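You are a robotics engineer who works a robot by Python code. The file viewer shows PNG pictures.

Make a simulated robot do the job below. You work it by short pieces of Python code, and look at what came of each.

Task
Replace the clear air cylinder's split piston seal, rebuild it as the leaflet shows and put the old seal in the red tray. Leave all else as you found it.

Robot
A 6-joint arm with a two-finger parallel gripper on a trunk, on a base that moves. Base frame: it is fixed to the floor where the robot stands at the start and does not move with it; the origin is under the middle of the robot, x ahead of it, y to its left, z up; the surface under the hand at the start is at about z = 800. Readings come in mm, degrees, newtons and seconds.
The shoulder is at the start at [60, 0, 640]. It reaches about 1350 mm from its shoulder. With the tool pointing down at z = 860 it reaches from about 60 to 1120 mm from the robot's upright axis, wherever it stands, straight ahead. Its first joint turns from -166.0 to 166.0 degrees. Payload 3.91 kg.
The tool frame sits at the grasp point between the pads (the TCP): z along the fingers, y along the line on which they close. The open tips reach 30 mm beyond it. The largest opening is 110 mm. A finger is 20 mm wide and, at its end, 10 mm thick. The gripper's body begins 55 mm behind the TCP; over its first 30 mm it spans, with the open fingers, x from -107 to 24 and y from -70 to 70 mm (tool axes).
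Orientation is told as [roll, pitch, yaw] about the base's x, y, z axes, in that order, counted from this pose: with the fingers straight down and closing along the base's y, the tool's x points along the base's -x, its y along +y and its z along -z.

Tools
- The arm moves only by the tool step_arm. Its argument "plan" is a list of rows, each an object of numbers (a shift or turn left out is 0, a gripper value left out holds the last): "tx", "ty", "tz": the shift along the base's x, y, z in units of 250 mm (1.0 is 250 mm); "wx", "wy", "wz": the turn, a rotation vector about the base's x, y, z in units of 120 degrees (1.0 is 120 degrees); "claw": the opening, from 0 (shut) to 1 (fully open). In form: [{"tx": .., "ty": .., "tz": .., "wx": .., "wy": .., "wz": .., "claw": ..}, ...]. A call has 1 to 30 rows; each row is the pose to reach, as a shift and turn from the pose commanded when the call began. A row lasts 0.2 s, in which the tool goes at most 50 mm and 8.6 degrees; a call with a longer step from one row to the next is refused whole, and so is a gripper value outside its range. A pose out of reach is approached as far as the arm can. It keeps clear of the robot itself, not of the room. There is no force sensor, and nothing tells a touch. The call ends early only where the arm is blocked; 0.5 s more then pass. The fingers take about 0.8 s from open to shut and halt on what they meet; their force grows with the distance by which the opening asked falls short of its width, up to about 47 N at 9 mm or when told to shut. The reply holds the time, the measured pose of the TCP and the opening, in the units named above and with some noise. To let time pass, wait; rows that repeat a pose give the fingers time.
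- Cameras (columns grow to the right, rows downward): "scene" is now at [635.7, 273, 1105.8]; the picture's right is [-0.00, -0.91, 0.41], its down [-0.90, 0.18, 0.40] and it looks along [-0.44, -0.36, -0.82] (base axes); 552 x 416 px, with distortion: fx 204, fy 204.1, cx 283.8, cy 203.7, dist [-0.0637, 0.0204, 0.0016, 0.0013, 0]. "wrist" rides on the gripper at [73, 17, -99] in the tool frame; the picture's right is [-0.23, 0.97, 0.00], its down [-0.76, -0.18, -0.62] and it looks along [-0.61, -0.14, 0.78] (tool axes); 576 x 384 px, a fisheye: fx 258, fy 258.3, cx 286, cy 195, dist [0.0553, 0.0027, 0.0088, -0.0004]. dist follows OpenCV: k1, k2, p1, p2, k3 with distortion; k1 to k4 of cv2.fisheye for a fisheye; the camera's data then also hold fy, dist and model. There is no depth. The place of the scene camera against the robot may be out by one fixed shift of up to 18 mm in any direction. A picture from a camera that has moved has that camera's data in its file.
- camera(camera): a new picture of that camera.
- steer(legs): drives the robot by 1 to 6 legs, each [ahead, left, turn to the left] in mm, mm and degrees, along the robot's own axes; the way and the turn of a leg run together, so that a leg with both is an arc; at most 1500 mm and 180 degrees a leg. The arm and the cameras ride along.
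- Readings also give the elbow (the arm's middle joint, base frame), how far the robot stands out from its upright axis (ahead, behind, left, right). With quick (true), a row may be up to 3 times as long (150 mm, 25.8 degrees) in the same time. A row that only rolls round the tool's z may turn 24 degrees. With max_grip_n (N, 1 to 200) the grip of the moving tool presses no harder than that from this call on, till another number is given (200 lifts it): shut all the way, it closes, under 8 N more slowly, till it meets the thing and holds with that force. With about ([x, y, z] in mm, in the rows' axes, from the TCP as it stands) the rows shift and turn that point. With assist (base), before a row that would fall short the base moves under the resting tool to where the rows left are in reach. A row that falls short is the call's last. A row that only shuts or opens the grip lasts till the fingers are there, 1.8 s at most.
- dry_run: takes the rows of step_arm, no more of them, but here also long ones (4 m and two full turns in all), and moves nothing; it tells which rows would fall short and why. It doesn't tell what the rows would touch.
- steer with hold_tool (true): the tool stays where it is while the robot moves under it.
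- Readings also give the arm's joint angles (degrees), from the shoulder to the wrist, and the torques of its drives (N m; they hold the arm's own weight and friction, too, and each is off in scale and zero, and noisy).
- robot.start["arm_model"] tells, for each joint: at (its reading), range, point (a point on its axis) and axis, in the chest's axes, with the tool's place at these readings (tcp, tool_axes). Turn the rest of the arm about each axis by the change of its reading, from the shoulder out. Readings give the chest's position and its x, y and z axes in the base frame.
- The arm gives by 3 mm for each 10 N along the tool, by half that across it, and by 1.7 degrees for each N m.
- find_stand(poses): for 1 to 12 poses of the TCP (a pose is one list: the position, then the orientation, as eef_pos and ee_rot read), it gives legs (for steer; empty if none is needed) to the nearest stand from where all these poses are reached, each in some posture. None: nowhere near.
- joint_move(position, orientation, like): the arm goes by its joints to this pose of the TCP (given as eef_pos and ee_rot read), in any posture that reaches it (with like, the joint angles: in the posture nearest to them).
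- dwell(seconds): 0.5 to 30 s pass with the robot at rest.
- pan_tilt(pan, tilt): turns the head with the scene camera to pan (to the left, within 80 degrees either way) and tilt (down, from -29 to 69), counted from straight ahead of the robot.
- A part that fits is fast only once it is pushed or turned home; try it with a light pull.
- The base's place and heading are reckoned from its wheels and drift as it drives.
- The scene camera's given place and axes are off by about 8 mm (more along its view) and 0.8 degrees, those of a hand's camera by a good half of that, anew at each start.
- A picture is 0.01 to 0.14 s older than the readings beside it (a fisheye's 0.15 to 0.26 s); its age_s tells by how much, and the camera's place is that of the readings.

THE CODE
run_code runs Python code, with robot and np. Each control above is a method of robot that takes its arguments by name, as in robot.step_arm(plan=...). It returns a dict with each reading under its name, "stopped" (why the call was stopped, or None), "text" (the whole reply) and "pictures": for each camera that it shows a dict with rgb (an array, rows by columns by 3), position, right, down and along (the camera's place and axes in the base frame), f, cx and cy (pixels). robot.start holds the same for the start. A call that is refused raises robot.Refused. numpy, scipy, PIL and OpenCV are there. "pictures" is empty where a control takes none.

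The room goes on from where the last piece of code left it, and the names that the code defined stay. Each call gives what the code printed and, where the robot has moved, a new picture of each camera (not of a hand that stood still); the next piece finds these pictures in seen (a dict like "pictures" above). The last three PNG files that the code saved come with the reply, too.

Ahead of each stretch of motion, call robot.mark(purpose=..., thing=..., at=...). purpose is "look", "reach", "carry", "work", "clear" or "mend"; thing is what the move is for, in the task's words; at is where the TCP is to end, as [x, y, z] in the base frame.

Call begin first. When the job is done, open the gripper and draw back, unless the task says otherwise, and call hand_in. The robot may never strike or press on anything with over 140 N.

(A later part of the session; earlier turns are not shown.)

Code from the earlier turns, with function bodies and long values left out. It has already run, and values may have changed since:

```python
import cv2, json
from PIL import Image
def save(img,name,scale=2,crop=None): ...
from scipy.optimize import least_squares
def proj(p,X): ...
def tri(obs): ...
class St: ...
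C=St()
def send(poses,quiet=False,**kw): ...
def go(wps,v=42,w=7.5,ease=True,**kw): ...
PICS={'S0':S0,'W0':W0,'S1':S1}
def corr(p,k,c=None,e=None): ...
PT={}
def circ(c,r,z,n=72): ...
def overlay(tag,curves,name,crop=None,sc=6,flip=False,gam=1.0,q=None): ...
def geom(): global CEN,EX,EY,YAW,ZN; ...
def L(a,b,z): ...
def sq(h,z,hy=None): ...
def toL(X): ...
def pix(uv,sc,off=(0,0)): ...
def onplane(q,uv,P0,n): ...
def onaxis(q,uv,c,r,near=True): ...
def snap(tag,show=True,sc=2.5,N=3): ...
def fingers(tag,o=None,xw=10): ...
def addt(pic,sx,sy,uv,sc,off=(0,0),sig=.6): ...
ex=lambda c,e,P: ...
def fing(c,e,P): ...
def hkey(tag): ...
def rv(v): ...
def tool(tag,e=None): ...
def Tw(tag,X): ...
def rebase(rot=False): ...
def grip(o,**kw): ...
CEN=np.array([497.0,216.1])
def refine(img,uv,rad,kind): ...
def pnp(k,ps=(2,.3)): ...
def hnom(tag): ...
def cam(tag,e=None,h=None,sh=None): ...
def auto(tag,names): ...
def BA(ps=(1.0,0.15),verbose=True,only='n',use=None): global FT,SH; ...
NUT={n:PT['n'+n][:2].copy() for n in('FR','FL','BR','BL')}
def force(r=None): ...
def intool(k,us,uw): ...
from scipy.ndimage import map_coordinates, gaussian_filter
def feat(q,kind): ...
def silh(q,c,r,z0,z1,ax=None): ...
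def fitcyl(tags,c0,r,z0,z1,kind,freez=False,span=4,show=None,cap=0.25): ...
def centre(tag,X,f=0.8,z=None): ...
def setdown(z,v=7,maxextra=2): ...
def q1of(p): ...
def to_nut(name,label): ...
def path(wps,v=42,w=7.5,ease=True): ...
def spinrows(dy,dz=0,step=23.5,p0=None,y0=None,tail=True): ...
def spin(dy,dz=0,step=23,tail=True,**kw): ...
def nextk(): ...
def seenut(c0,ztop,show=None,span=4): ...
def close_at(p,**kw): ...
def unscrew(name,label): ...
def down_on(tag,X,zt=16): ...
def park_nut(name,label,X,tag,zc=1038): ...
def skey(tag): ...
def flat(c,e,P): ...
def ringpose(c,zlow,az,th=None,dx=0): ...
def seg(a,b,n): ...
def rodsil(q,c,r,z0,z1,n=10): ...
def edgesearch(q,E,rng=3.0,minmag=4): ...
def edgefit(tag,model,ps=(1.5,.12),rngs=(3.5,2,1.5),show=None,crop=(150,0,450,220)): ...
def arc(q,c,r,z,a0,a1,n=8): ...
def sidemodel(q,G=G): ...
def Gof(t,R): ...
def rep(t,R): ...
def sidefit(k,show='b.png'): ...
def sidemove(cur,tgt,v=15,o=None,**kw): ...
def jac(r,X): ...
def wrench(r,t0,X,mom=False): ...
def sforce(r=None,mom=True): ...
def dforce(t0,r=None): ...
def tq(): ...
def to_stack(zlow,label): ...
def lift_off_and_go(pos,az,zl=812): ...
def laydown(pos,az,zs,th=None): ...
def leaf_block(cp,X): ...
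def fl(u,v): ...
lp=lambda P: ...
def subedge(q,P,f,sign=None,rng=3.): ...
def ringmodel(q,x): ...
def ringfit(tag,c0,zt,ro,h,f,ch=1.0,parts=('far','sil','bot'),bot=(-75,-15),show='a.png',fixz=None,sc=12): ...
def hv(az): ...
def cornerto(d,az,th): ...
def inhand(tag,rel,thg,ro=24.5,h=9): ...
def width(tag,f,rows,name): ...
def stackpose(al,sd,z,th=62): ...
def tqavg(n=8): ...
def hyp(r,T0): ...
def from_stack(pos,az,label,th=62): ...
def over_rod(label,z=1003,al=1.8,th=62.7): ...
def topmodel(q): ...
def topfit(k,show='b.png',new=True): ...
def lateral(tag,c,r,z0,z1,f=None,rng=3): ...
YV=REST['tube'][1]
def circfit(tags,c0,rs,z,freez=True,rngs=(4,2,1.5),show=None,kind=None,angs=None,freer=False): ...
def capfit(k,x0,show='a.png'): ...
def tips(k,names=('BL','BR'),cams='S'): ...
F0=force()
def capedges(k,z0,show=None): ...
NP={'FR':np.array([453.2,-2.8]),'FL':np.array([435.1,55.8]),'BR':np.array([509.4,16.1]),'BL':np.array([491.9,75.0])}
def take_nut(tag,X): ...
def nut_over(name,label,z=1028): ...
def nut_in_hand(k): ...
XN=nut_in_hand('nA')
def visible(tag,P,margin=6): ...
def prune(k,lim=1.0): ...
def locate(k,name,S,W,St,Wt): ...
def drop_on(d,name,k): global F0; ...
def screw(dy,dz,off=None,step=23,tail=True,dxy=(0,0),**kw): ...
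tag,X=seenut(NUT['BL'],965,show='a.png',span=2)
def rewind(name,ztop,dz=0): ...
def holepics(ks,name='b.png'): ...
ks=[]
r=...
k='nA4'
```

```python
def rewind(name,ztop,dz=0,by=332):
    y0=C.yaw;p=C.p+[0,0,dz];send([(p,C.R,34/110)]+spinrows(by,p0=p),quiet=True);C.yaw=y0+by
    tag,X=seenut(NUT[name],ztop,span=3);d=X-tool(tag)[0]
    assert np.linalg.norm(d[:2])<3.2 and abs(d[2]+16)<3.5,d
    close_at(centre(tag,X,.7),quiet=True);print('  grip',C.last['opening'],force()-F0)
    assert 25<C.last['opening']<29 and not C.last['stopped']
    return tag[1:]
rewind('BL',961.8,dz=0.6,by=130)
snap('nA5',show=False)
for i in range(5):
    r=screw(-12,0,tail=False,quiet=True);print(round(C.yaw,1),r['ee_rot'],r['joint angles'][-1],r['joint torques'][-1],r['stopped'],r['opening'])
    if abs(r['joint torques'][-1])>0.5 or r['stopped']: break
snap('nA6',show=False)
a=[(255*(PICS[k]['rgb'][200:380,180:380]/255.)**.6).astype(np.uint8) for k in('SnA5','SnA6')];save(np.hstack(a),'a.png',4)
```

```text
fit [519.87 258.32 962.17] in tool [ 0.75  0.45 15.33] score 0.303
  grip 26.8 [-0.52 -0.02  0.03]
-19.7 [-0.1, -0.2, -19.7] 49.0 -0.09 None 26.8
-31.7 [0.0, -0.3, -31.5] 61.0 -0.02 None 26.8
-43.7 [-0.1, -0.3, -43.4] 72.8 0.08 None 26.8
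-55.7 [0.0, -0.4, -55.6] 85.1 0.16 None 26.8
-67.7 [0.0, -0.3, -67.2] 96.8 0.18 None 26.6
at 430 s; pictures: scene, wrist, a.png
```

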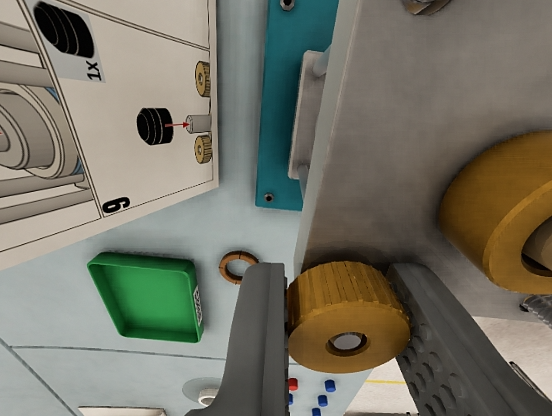

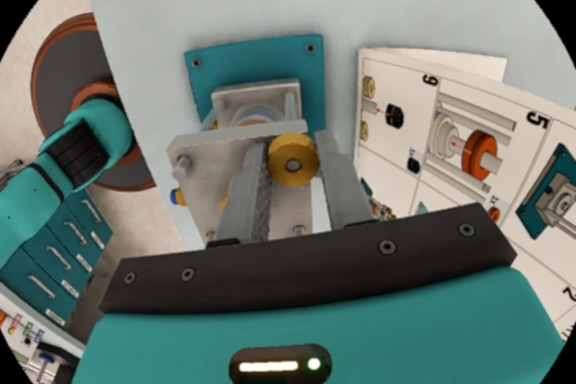

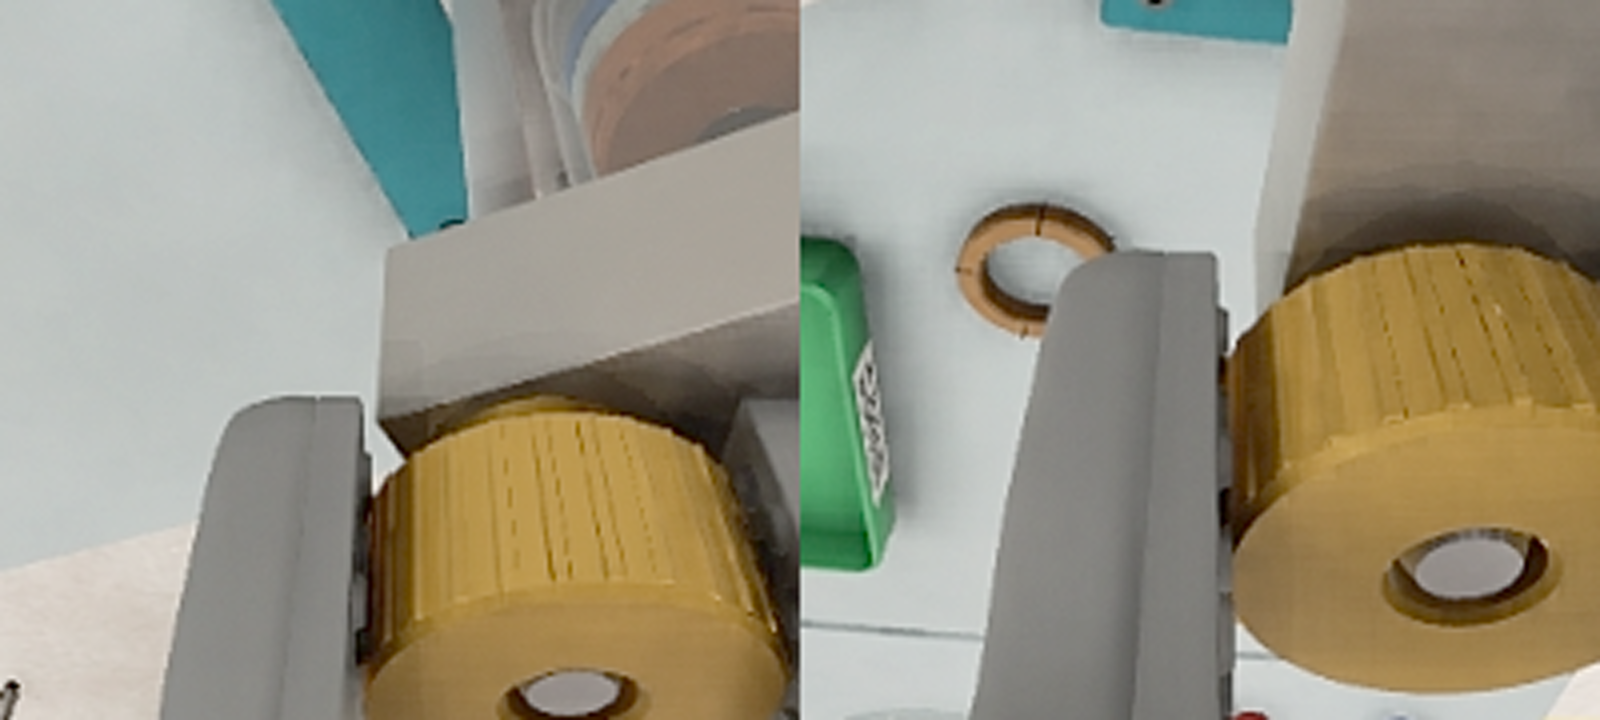

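```python
def knurl(k,name='BL',zt=961.9):
    """brightness of the nut's side against azimuth in the tool frame"""
    q=cam('S'+k);t,R=tool('W'+k);X=fitq(k);az=np.arange(130,230,.25);g=gaussian_filter(q['rgb'].astype(float).sum(2),.4);rows=[]
    for dz in np.arange(-1.5,12.6,.125):
        P=t+(X+np.c_[14*np.cos(np.radians(az)),14*np.sin(np.radians(az)),np.full(len(az),dz)])@R.T;uv=proj(q,P);rows.append(map_coordinates(g,[uv[:,1],uv[:,0]],order=1))
    return np.array(rows)
import io,contextlib
def fitq(k):
    t,R=tool('W'+k)
    with contextlib.redirect_stdout(io.StringIO()): X=fitcyl(['S'+k,'W'+k],t[:2],14.1,t[2]-15.5-11.5,t[2]-15.5,'y',True,span=2)
    return (X-t)@R
def knurlpic(ks,name='a.png'):
    im=np.vstack([(lambda a:np.clip(128+(a-gaussian_filter(a,(0,14)))*2.5,0,255))(knurl(k)) for k in ks]).astype(np.uint8);save(im,name,2.5)
ks=['nA5','nA6']
for i,dy in enumerate((-20,-20,-20)):
    r=screw(dy,0,tail=True,quiet=True);print(round(C.yaw,1),r['ee_rot'],r['joint angles'][-1],r['joint torques'][-1],r['stopped'],r['opening'])
    ks.append('nA%d'%(7+i));snap(ks[-1],show=False)
    if abs(r['joint torques'][-1])>0.5 or r['stopped']: break
knurlpic(ks);holepics([43,'nA4']+ks[-1:])
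```

```text
-87.7 [0.2, -0.1, -87.0] 116.4 0.27 None 26.3
-107.7 [0.1, -0.2, -107.2] 136.7 0.46 None 26.3
-127.7 [0.0, -0.2, -126.6] 156.0 0.71 None 26.4
fit [519.16 256.9  961.94] in tool [ 1.13 -0.96 14.15] score 0.321
fit [519.46 257.82 961.6 ] in tool [ 0.16  0.12 14.2 ] score 0.306
fit [520.14 258.36 961.91] in tool [ 0.48 -0.03 15.39] score 0.315
at 432 s; pictures: scene, wrist, a.png, b.png
```

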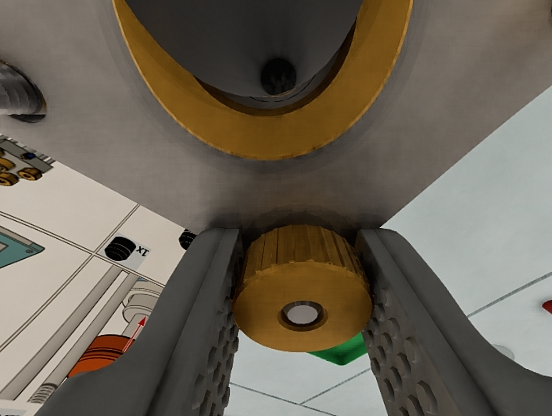

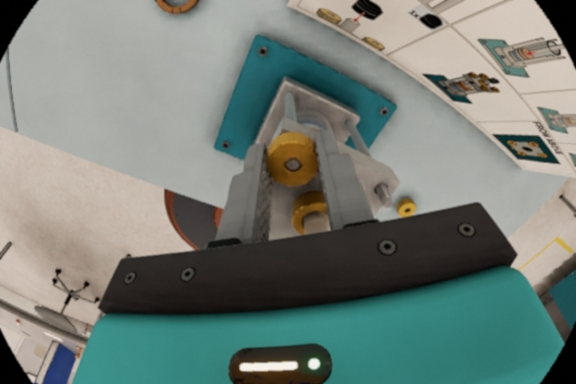

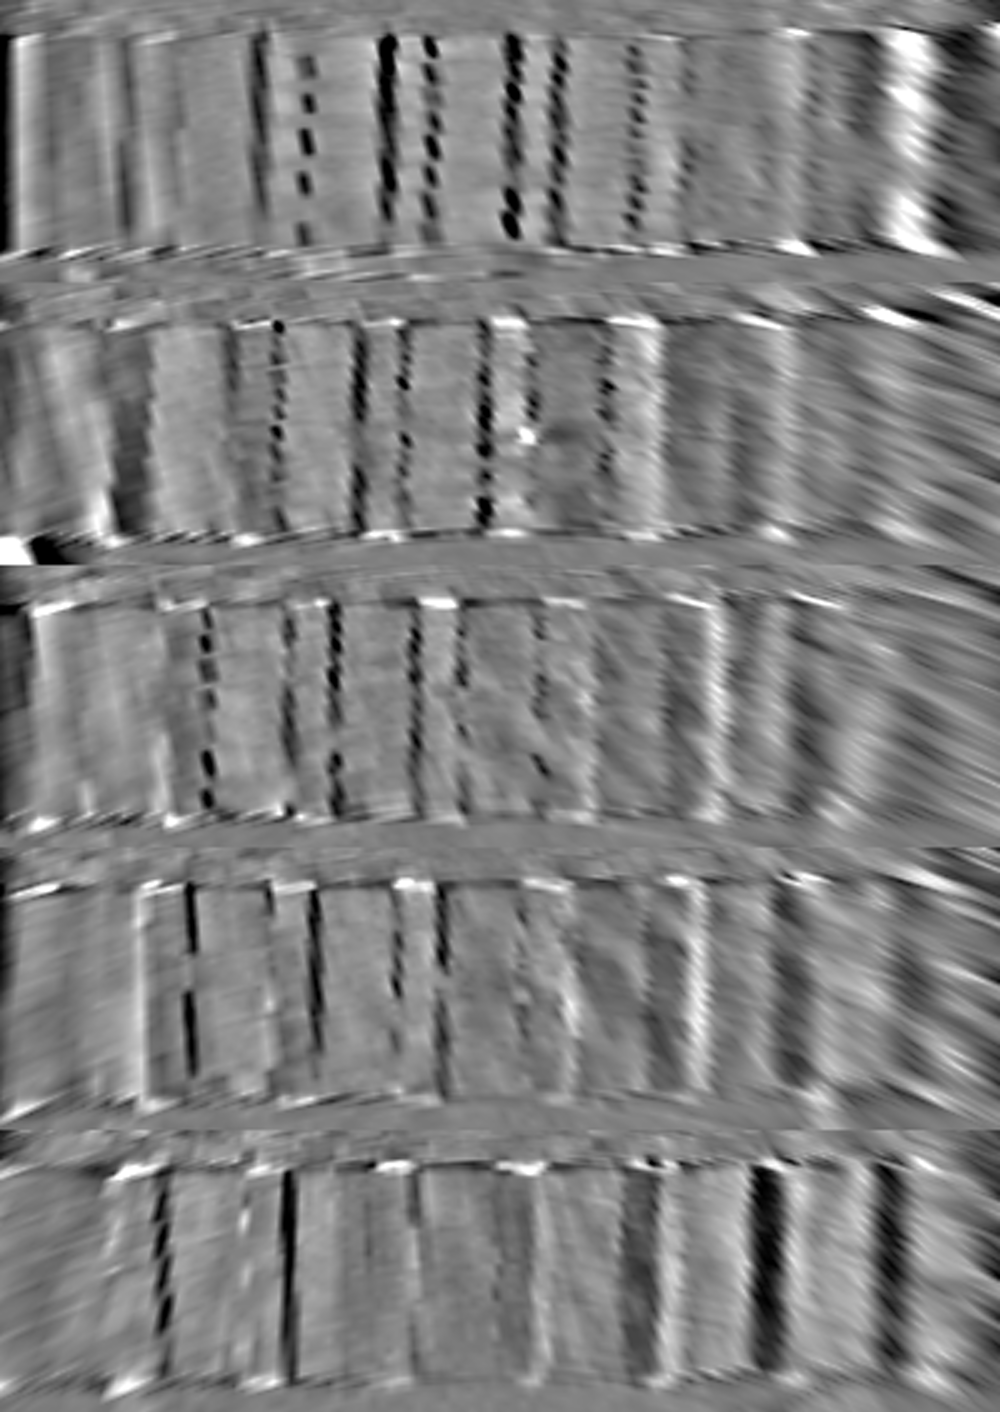

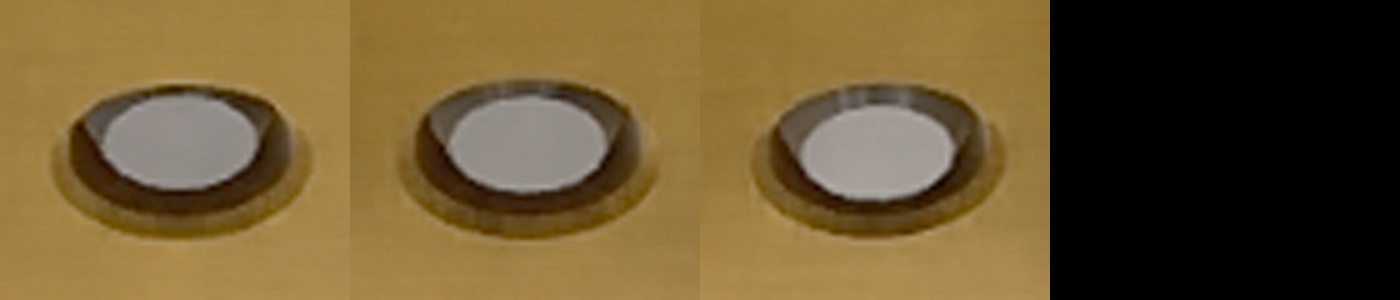

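```python
ims=[]
for k in('S45','S50','SnA4','SnA7','SnA8','SnA9'):
    q=cam(k);u=proj(q,np.r_[PT['tBR'][:2],945])[0];print(k,u,PICS[k]['rot'])
    x0=int(np.clip(u[0]-45,0,552-100));y0=int(np.clip(u[1]-50,0,416-100))
    ims.append(cv2.resize((255*(q['rgb'][y0:y0+100,x0:x0+100]/255.)**.6).astype(np.uint8),None,fx=5,fy=5,interpolation=cv2.INTER_CUBIC))
Image.fromarray(np.vstack([np.hstack(ims[:3]),np.hstack(ims[3:])])).save('a.png')
a=[PICS[k]['rgb'][20:240,180:440] for k in('W45','WnA4','WnA9')];save(np.hstack(a),'b.png',2.3)
```

```text
S45 [  7.36 135.51] [   0.    -0.2 -136.7]
S50 [ 24.68 131.37] [   0.     0.  -136.9]
SnA4 [ -6.22 140.3 ] [   0.2   -0.4 -137.1]
SnA7 [268.36 -76.41] [  0.2  -0.1 -87. ]
SnA8 [101.96 -21.04] [   0.1   -0.2 -107.2]
SnA9 [15.5  80.18] [   0.    -0.2 -126.6]
at 432 s; pictures: a.png, b.png
```

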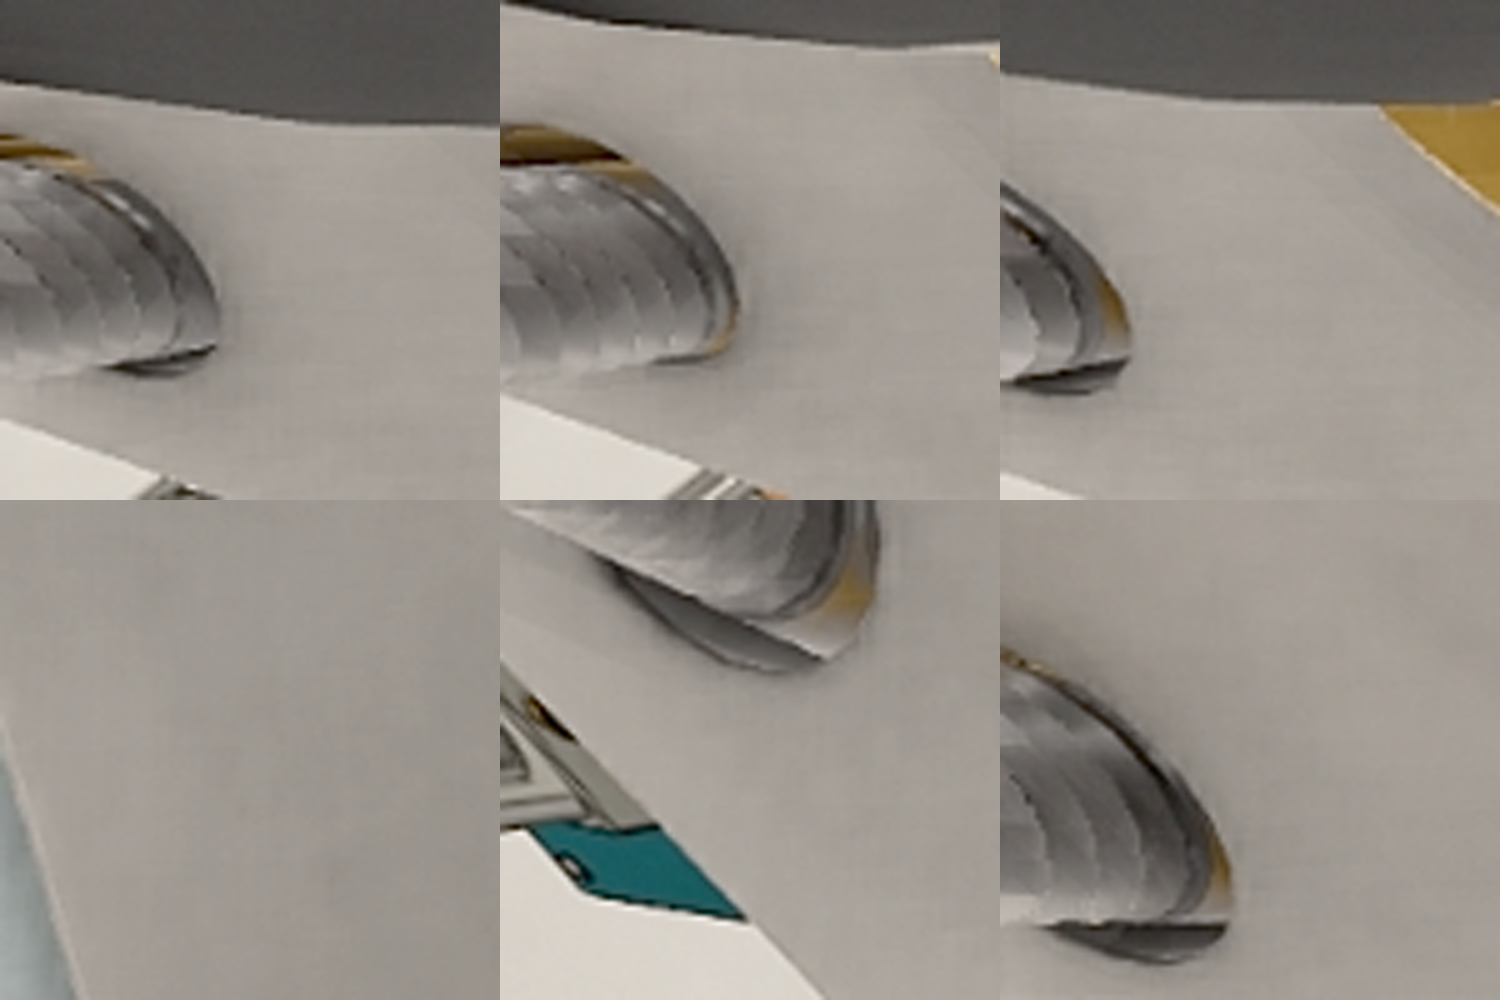

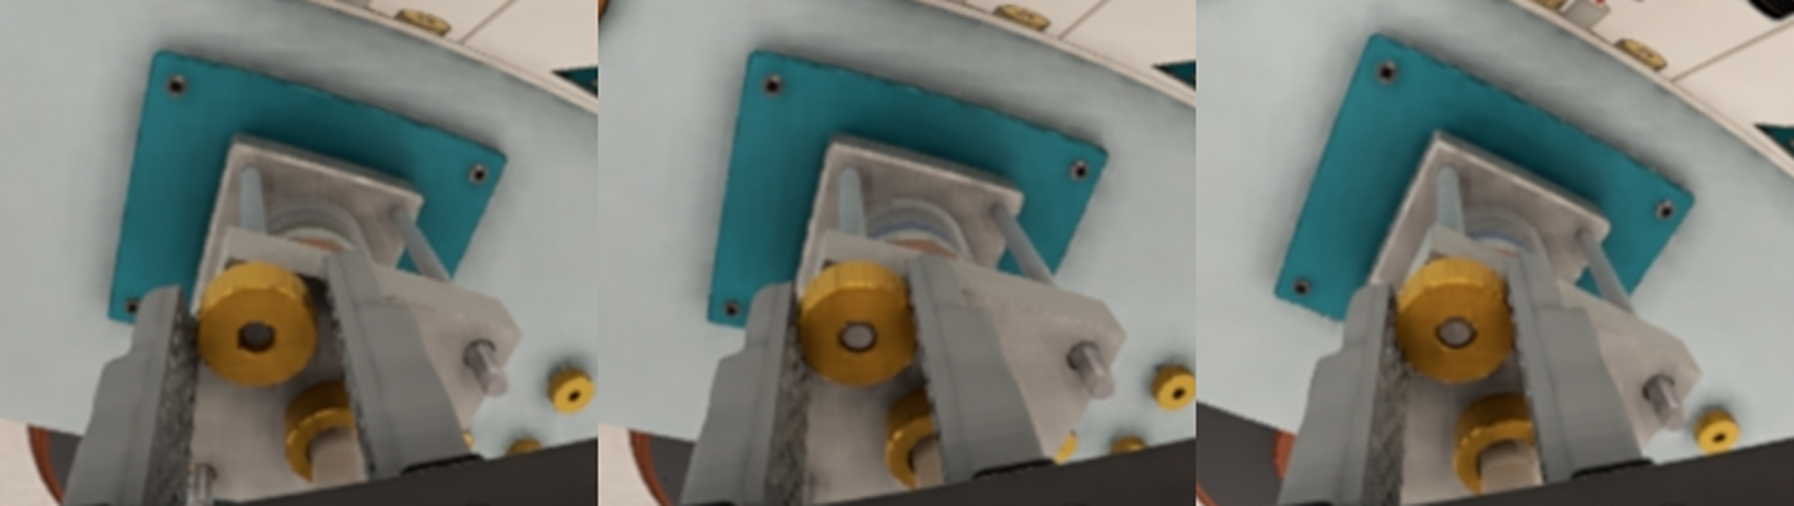

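```python
def to_parked(name,label,prev):
    robot.mark(purpose="clear",thing=prev,at=[float(C.p[0]),float(C.p[1]),1032.]);grip(35,quiet=True)
    s_=NP[name];p0=C.p.copy();y=C.yaw
    robot.mark(purpose="reach",thing=label,at=[*map(float,s_),832.])
    go([(p0+[0,0,24],(0,0,y+3),None),(np.r_[p0[:2],1034],(0,0,y+(YV-y)*.2),None),(np.r_[0.55*p0[:2]+0.45*s_,1036],(0,0,y+(YV-y)*.55),40),(np.r_[s_,965],(0,0,YV-(YV-y)*.1),None),(np.r_[s_,866],(0,0,YV),None)],w=8.3,quiet=True)
    return seenut(s_,816.3)
tag,X=to_parked('FR',"the second yellow nut","the first yellow nut")
take_nut(tag,X);nut_over('FR',"the second yellow nut")
snap('nB');XN=nut_in_hand('nB')
```

```text
fit [451.63  -3.51 816.04] in tool [ 0.46  3.19 48.56] score 0.386
grip 26.5 [452.3, -2.1, 831.6]
t 444.5 pos [474.9, 174.4, 1027.2] rot [0.0, -0.1, -171.2] open 26.5 stopped None | cmd [ 474.87  175.4  1028.  ] [   0.      0.   -171.06] 
   q [-22.8, -14.2, 0.0, 108.2, 0.1, 86.1, -166.0] tq [-0.22, -12.5, 1.37, -27.62, -0.19, 0.07, -0.06]
fit [ 475.2   174.09 1010.43] in tool [ 0.28  0.35 16.77] score 0.278
at 444 s; pictures: scene, wrist, S.png, W.png
```

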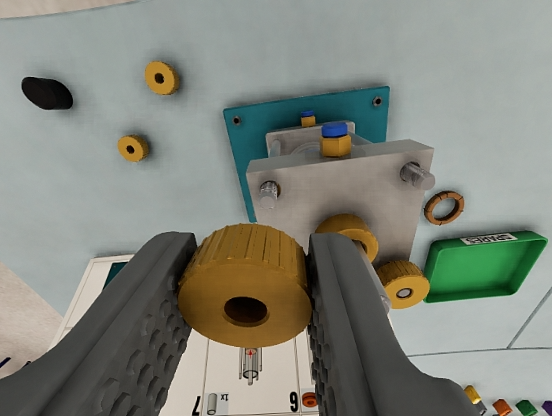

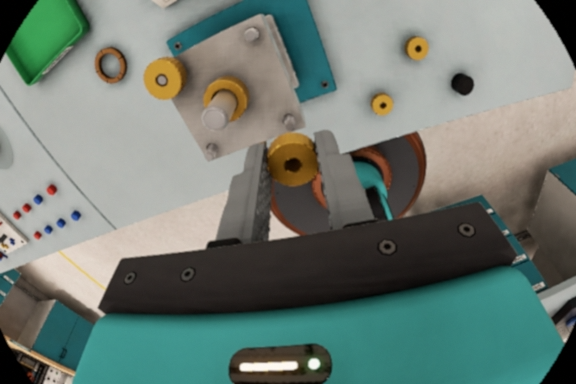

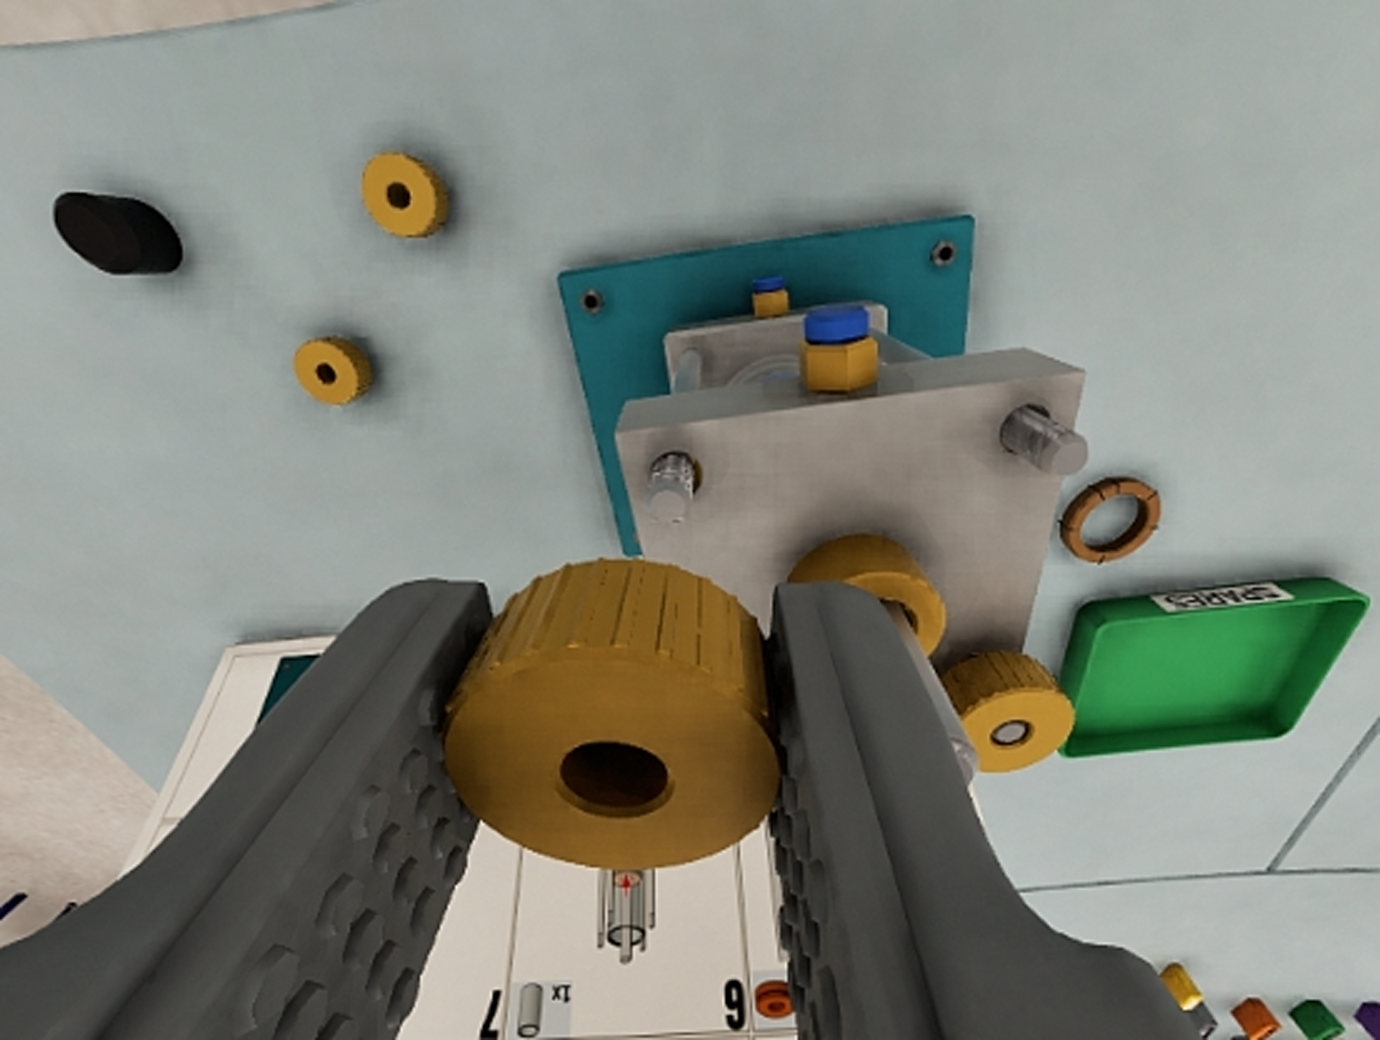

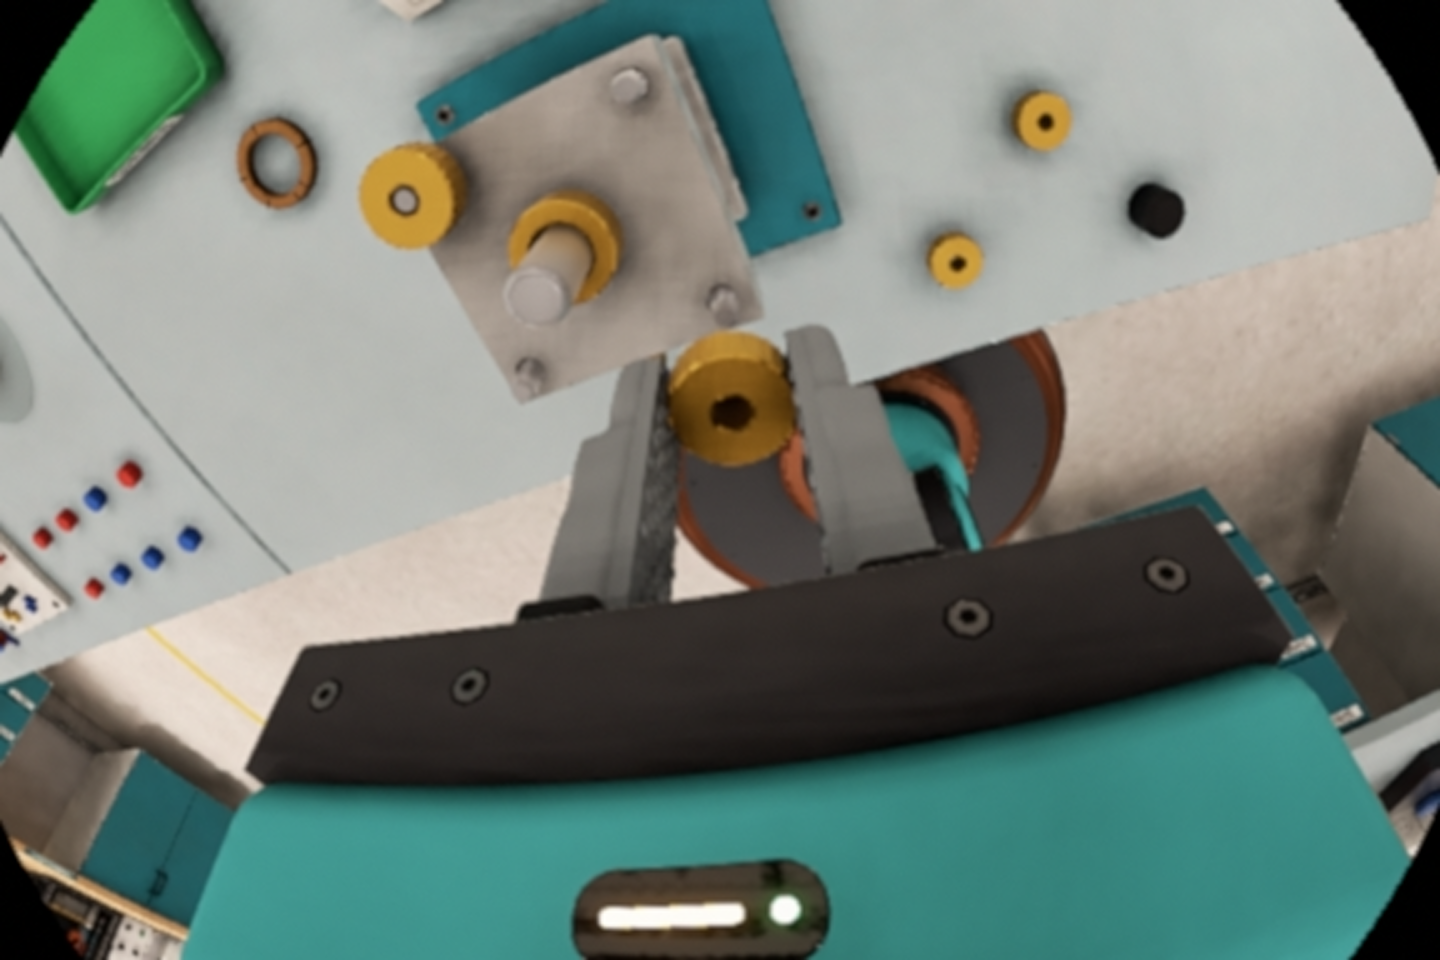

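```python
d=locate('nB','FR',['sFL','sFR','pFL','pBR'],['sBL','sFR','pBR','pFL'],('FR','FL'),('FR','BR','BL'))
P=tri([(cam('SnB'),(np.array([615,432])+.5)/2.5-.5),(cam('WnB'),(np.array([764,317])+.5)/2.5-.5)]);print('FR corner',toL(P[0]),P[1])
P=tri([(cam('SnB'),(np.array([1085,371])+.5)/2.5-.5),(cam('WnB'),(np.array([522,404])+.5)/2.5-.5)]);print('FL corner',toL(P[0]),P[1])
overlay('SnB',[sq(43,945.1),sq(43,925.1),circ(PT['tFR'],4,945.3),circ(PT['tFL'],4,945.3)],'b.png',(235,125,445,225),7)
```

```text
nB seen [ 475.09  175.79 1027.3 ] [   0.16   -0.3  -171.32] read [ 474.9  174.4 1027.2] [   0.    -0.1 -171.2] cmd [ 474.87  175.4  1028.  ] | SsFL:0.3 SsFR:0.2 SpFL:0.6 SpBR:0.5 WsBL:0.7 WsFR:0.5 WpBR:1.1 WpFL:0.8
nB seen [ 474.93  174.67 1026.7 ] [  -0.03   -0.22 -171.34] read [ 474.9  174.4 1027.2] [   0.    -0.1 -171.2] cmd [ 474.87  175.4  1028.  ] | SsFL:0.5 SsFR:0.4 SpFL:0.6 SpBR:0.8 WsBL:0.5 WsFR:0.7 WpBR:1.2 WpFL:1.0 StFR:0.2 StFL:0.4 WtFR:0.3 WtBR:1.0 WtBL:0.7
nB seen [ 474.96  174.66 1026.68] [  -0.04   -0.21 -171.27] read [ 474.9  174.4 1027.2] [   0.    -0.1 -171.2] cmd [ 474.87  175.4  1028.  ] | SsFL:0.6 SsFR:0.4 SpFL:0.4 SpBR:0.5 WsBL:0.5 WsFR:0.8 WpFL:1.2 StFR:0.3 StFL:0.3 WtFR:0.3 WtBR:1.0 WtBL:0.8
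nB seen [ 474.95  174.65 1026.65] [  -0.03   -0.19 -171.24] read [ 474.9  174.4 1027.2] [   0.    -0.1 -171.2] cmd [ 474.87  175.4  1028.  ] | SsFL:0.7 SsFR:0.3 SpFL:0.3 SpBR:0.4 WsBL:0.5 WsFR:0.9 StFR:0.3 StFL:0.2 WtFR:0.2 WtBR:1.0 WtBL:0.8
nB seen [ 475.05  174.62 1026.62] [  -0.04   -0.21 -171.25] read [ 474.9  174.4 1027.2] [   0.    -0.1 -171.2] cmd [ 474.87  175.4  1028.  ] | SsFL:0.7 SsFR:0.3 SpFL:0.3 SpBR:0.4 WsBL:0.5 WsFR:0.9 StFR:0.4 StFL:0.1 WtFR:0.1 WtBL:0.7
nut bottom [475.25 174.33 993.55] to tip [ -0.31   0.96 -32.34]
FR corner [-42.47 -42.02 947.98] [array([-0.1, -0. ]), array([-0.1, -0. ])]
FL corner [-42.81  42.38 947.26] [array([-0.2,  0. ]), array([-0.1,  0.1])]
at 444 s; pictures: a.png, b.png
```

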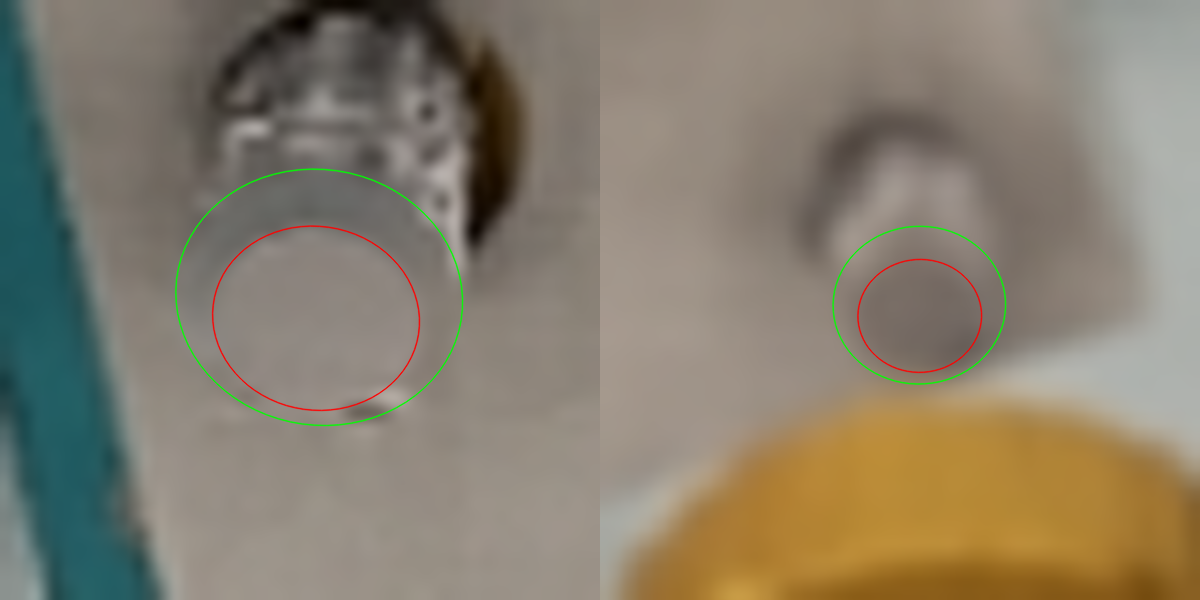

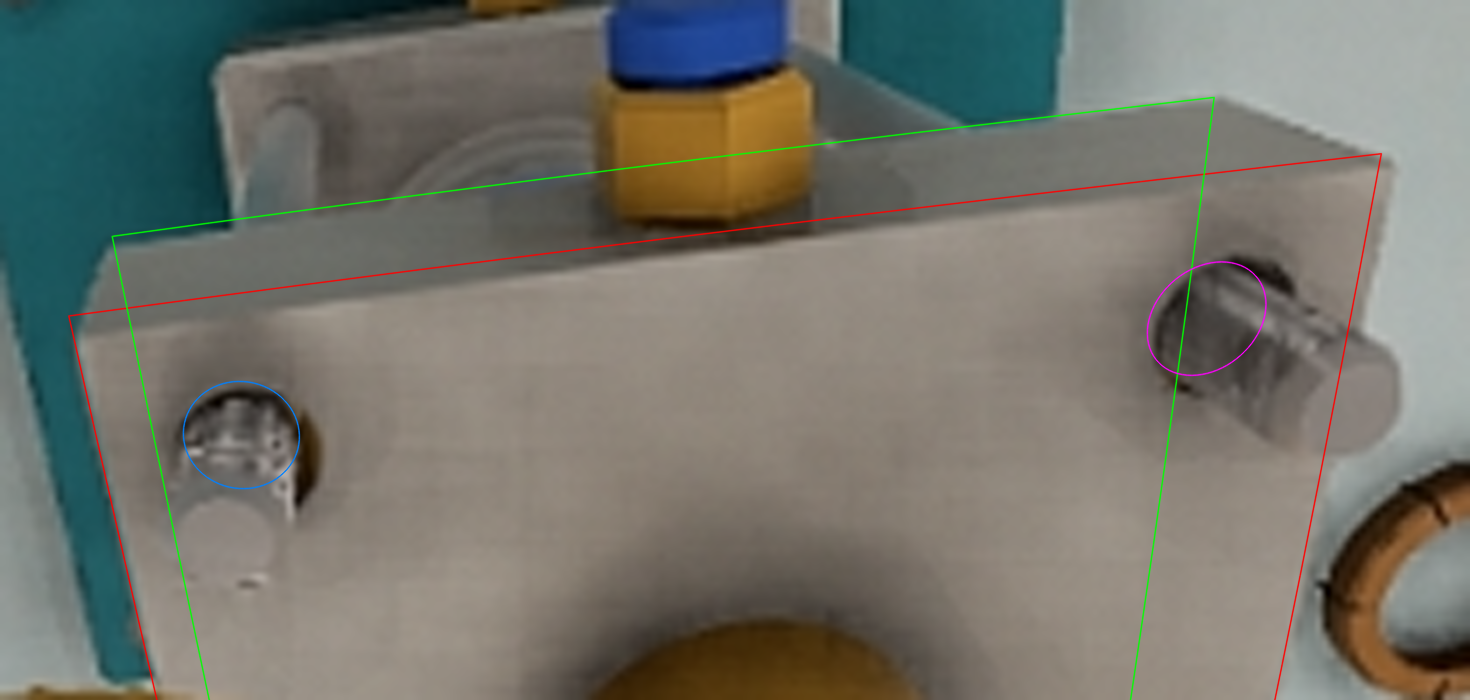

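```python
def occluded(tag,P):
    """by the fingers, the nut in them or the palm (rough boxes in the tool frame)"""
    t,R=tool(tag);c=(cam(tag)['position']-t)@R;X=(P-t)@R;o=PICS[tag]['open']/2;out=np.zeros(len(P),bool)
    for s in np.linspace(0.02,1,80):
        Y=c+(X-c)*s;out|=(abs(Y[:,0])<13)&(abs(Y[:,1])<o+np.where(Y[:,2]<8,21,12))&(Y[:,2]<32)&(Y[:,2]>-60)&((abs(Y[:,1])>o-2)|(Y[:,2]>13))
        out|=(np.hypot(Y[:,0],Y[:,1])<15.5)&(Y[:,2]>13)&(Y[:,2]<30)&(o<15)
        out|=(abs(Y[:,0])<26)&(abs(Y[:,1])<72)&(Y[:,2]<-53)
    return out
def cyl_occ(tag,P,cyls):
    c=cam(tag)['position'];out=np.zeros(len(P),bool)
    for s in np.linspace(0.02,.995,160):
        Y=c+(P-c)*s
        for xy,r,z0,z1 in cyls: out|=(np.linalg.norm(Y[:,:2]-xy,axis=1)<r+1)&(Y[:,2]>z0)&(Y[:,2]<z1+1)
    return out
def cappose(k,nuts,show=None):
    tags=['S'+k,'W'+k];Q=[cam(t) for t in tags];x=np.r_[CEN,945.1,0,0,0];xi=x.copy()
    cyls=[(CEN,8,945,991),(CEN,14,946,959)]+[(NUT[n],14 if n in nuts else 4,946,962) for n in NUT]+[(L(-52,0,0)[:2],9,926,944)]
    cs=np.array([[43,43],[43,-43],[-43,-43],[-43,43],[43,43.]]);loc=[]
    for tg,q in zip(tags,Q):
        E=[];cl=toL(q['position'])
        for a,b in zip(cs,cs[1:]):
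            n=(a+b)/86
            for z in((0,-20) if cl[:2]@n>46 else(0,)):
                e=seg(np.r_[a+(b-a)*.04,z],np.r_[b-(b-a)*.04,z],30);W=np.array([L(*p[:2],945.1+p[2]) for p in e]);ok=~occluded(tg,W)&~cyl_occ(tg,W,cyls)
                for run in np.split(np.arange(30),np.where(np.diff(ok))[0]+1):
                    if ok[run[0]] and len(run)>2: E.append(e[run])
        loc.append(E)
    model=lambda x,i:[x[:3]+e@(rv([0,0,YAW])@rv(x[3:])).T for e in loc[i]]
    for rng in(4,2.5,1.5):
        M=[edgesearch(q,model(x,i),rng,4) for i,q in enumerate(Q)]
        def res(x):
            out=[]
            for i,(q,m) in enumerate(zip(Q,M)):
                E=model(x,i);X=np.array([E[a[0]][a[1]] for a in m]);out.append(((proj(q,X)-np.array([a[2] for a in m]))*np.array([a[3] for a in m])).sum(1)*np.array([a[4] for a in m])**.5/.4)
            return np.r_[np.concatenate(out),(x-xi)/[2,2,3,3,3,1]]
        x=least_squares(res,x,loss='cauchy').x
    Rc=rv(x[3:]);print(k,'centre',toL(x[:3]),'tilt',x[3:],'hole heights',{n:round(x[2]+(Rc@np.r_[toL(np.r_[NUT[n],0])[:2],0])[2],2) for n in NUT},'rms %.2f'%(np.sqrt(np.mean(res(x)**2))*.4))
    if show: Image.fromarray(np.vstack([overlay(tg,model(x,i),show,(100,0,480,250),3) for i,tg in enumerate(tags)])).save(show)
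    return x
cappose('nB',['BL'],'a.png');cappose('nA',[],'b.png')
for k,n in(('22',['FL','BL','BR']),('10',['FR','FL','BL','BR']),('4',['FR','FL','BL','BR'])):
    try: cappose(k,n)
    except Exception as e: print(k,e)
```

```text
nB centre [  0.49   0.52 944.85] tilt [-0.02  2.91  0.43] hole heights {'FR': np.float64(946.53), 'FL': np.float64(946.53), 'BR': np.float64(943.18), 'BL': np.float64(943.16)} rms 0.51
nA centre [ -0.86   0.04 945.29] tilt [-0.06  0.57 -0.45] hole heights {'FR': np.float64(945.66), 'FL': np.float64(945.59), 'BR': np.float64(945.0), 'BL': np.float64(944.93)} rms 0.43
22 centre [  0.39  -1.09 945.07] tilt [-0.71 -0.33 -0.15] hole heights {'FR': np.float64(945.28), 'FL': np.float64(944.47), 'BR': np.float64(945.66), 'BL': np.float64(944.85)} rms 0.38
10 centre [  0.19  -0.16 945.82] tilt [-0.06 -0.18 -0.06] hole heights {'FR': np.float64(945.75), 'FL': np.float64(945.68), 'BR': np.float64(945.95), 'BL': np.float64(945.89)} rms 0.25
4 centre [ -0.28  -0.49 947.58] tilt [ 4.53 -0.48  0.18] hole heights {'FR': np.float64(944.7), 'FL': np.float64(949.92), 'BR': np.float64(945.27), 'BL': np.float64(950.47)} rms 0.40
at 444 s; pictures: a.png, b.png
```

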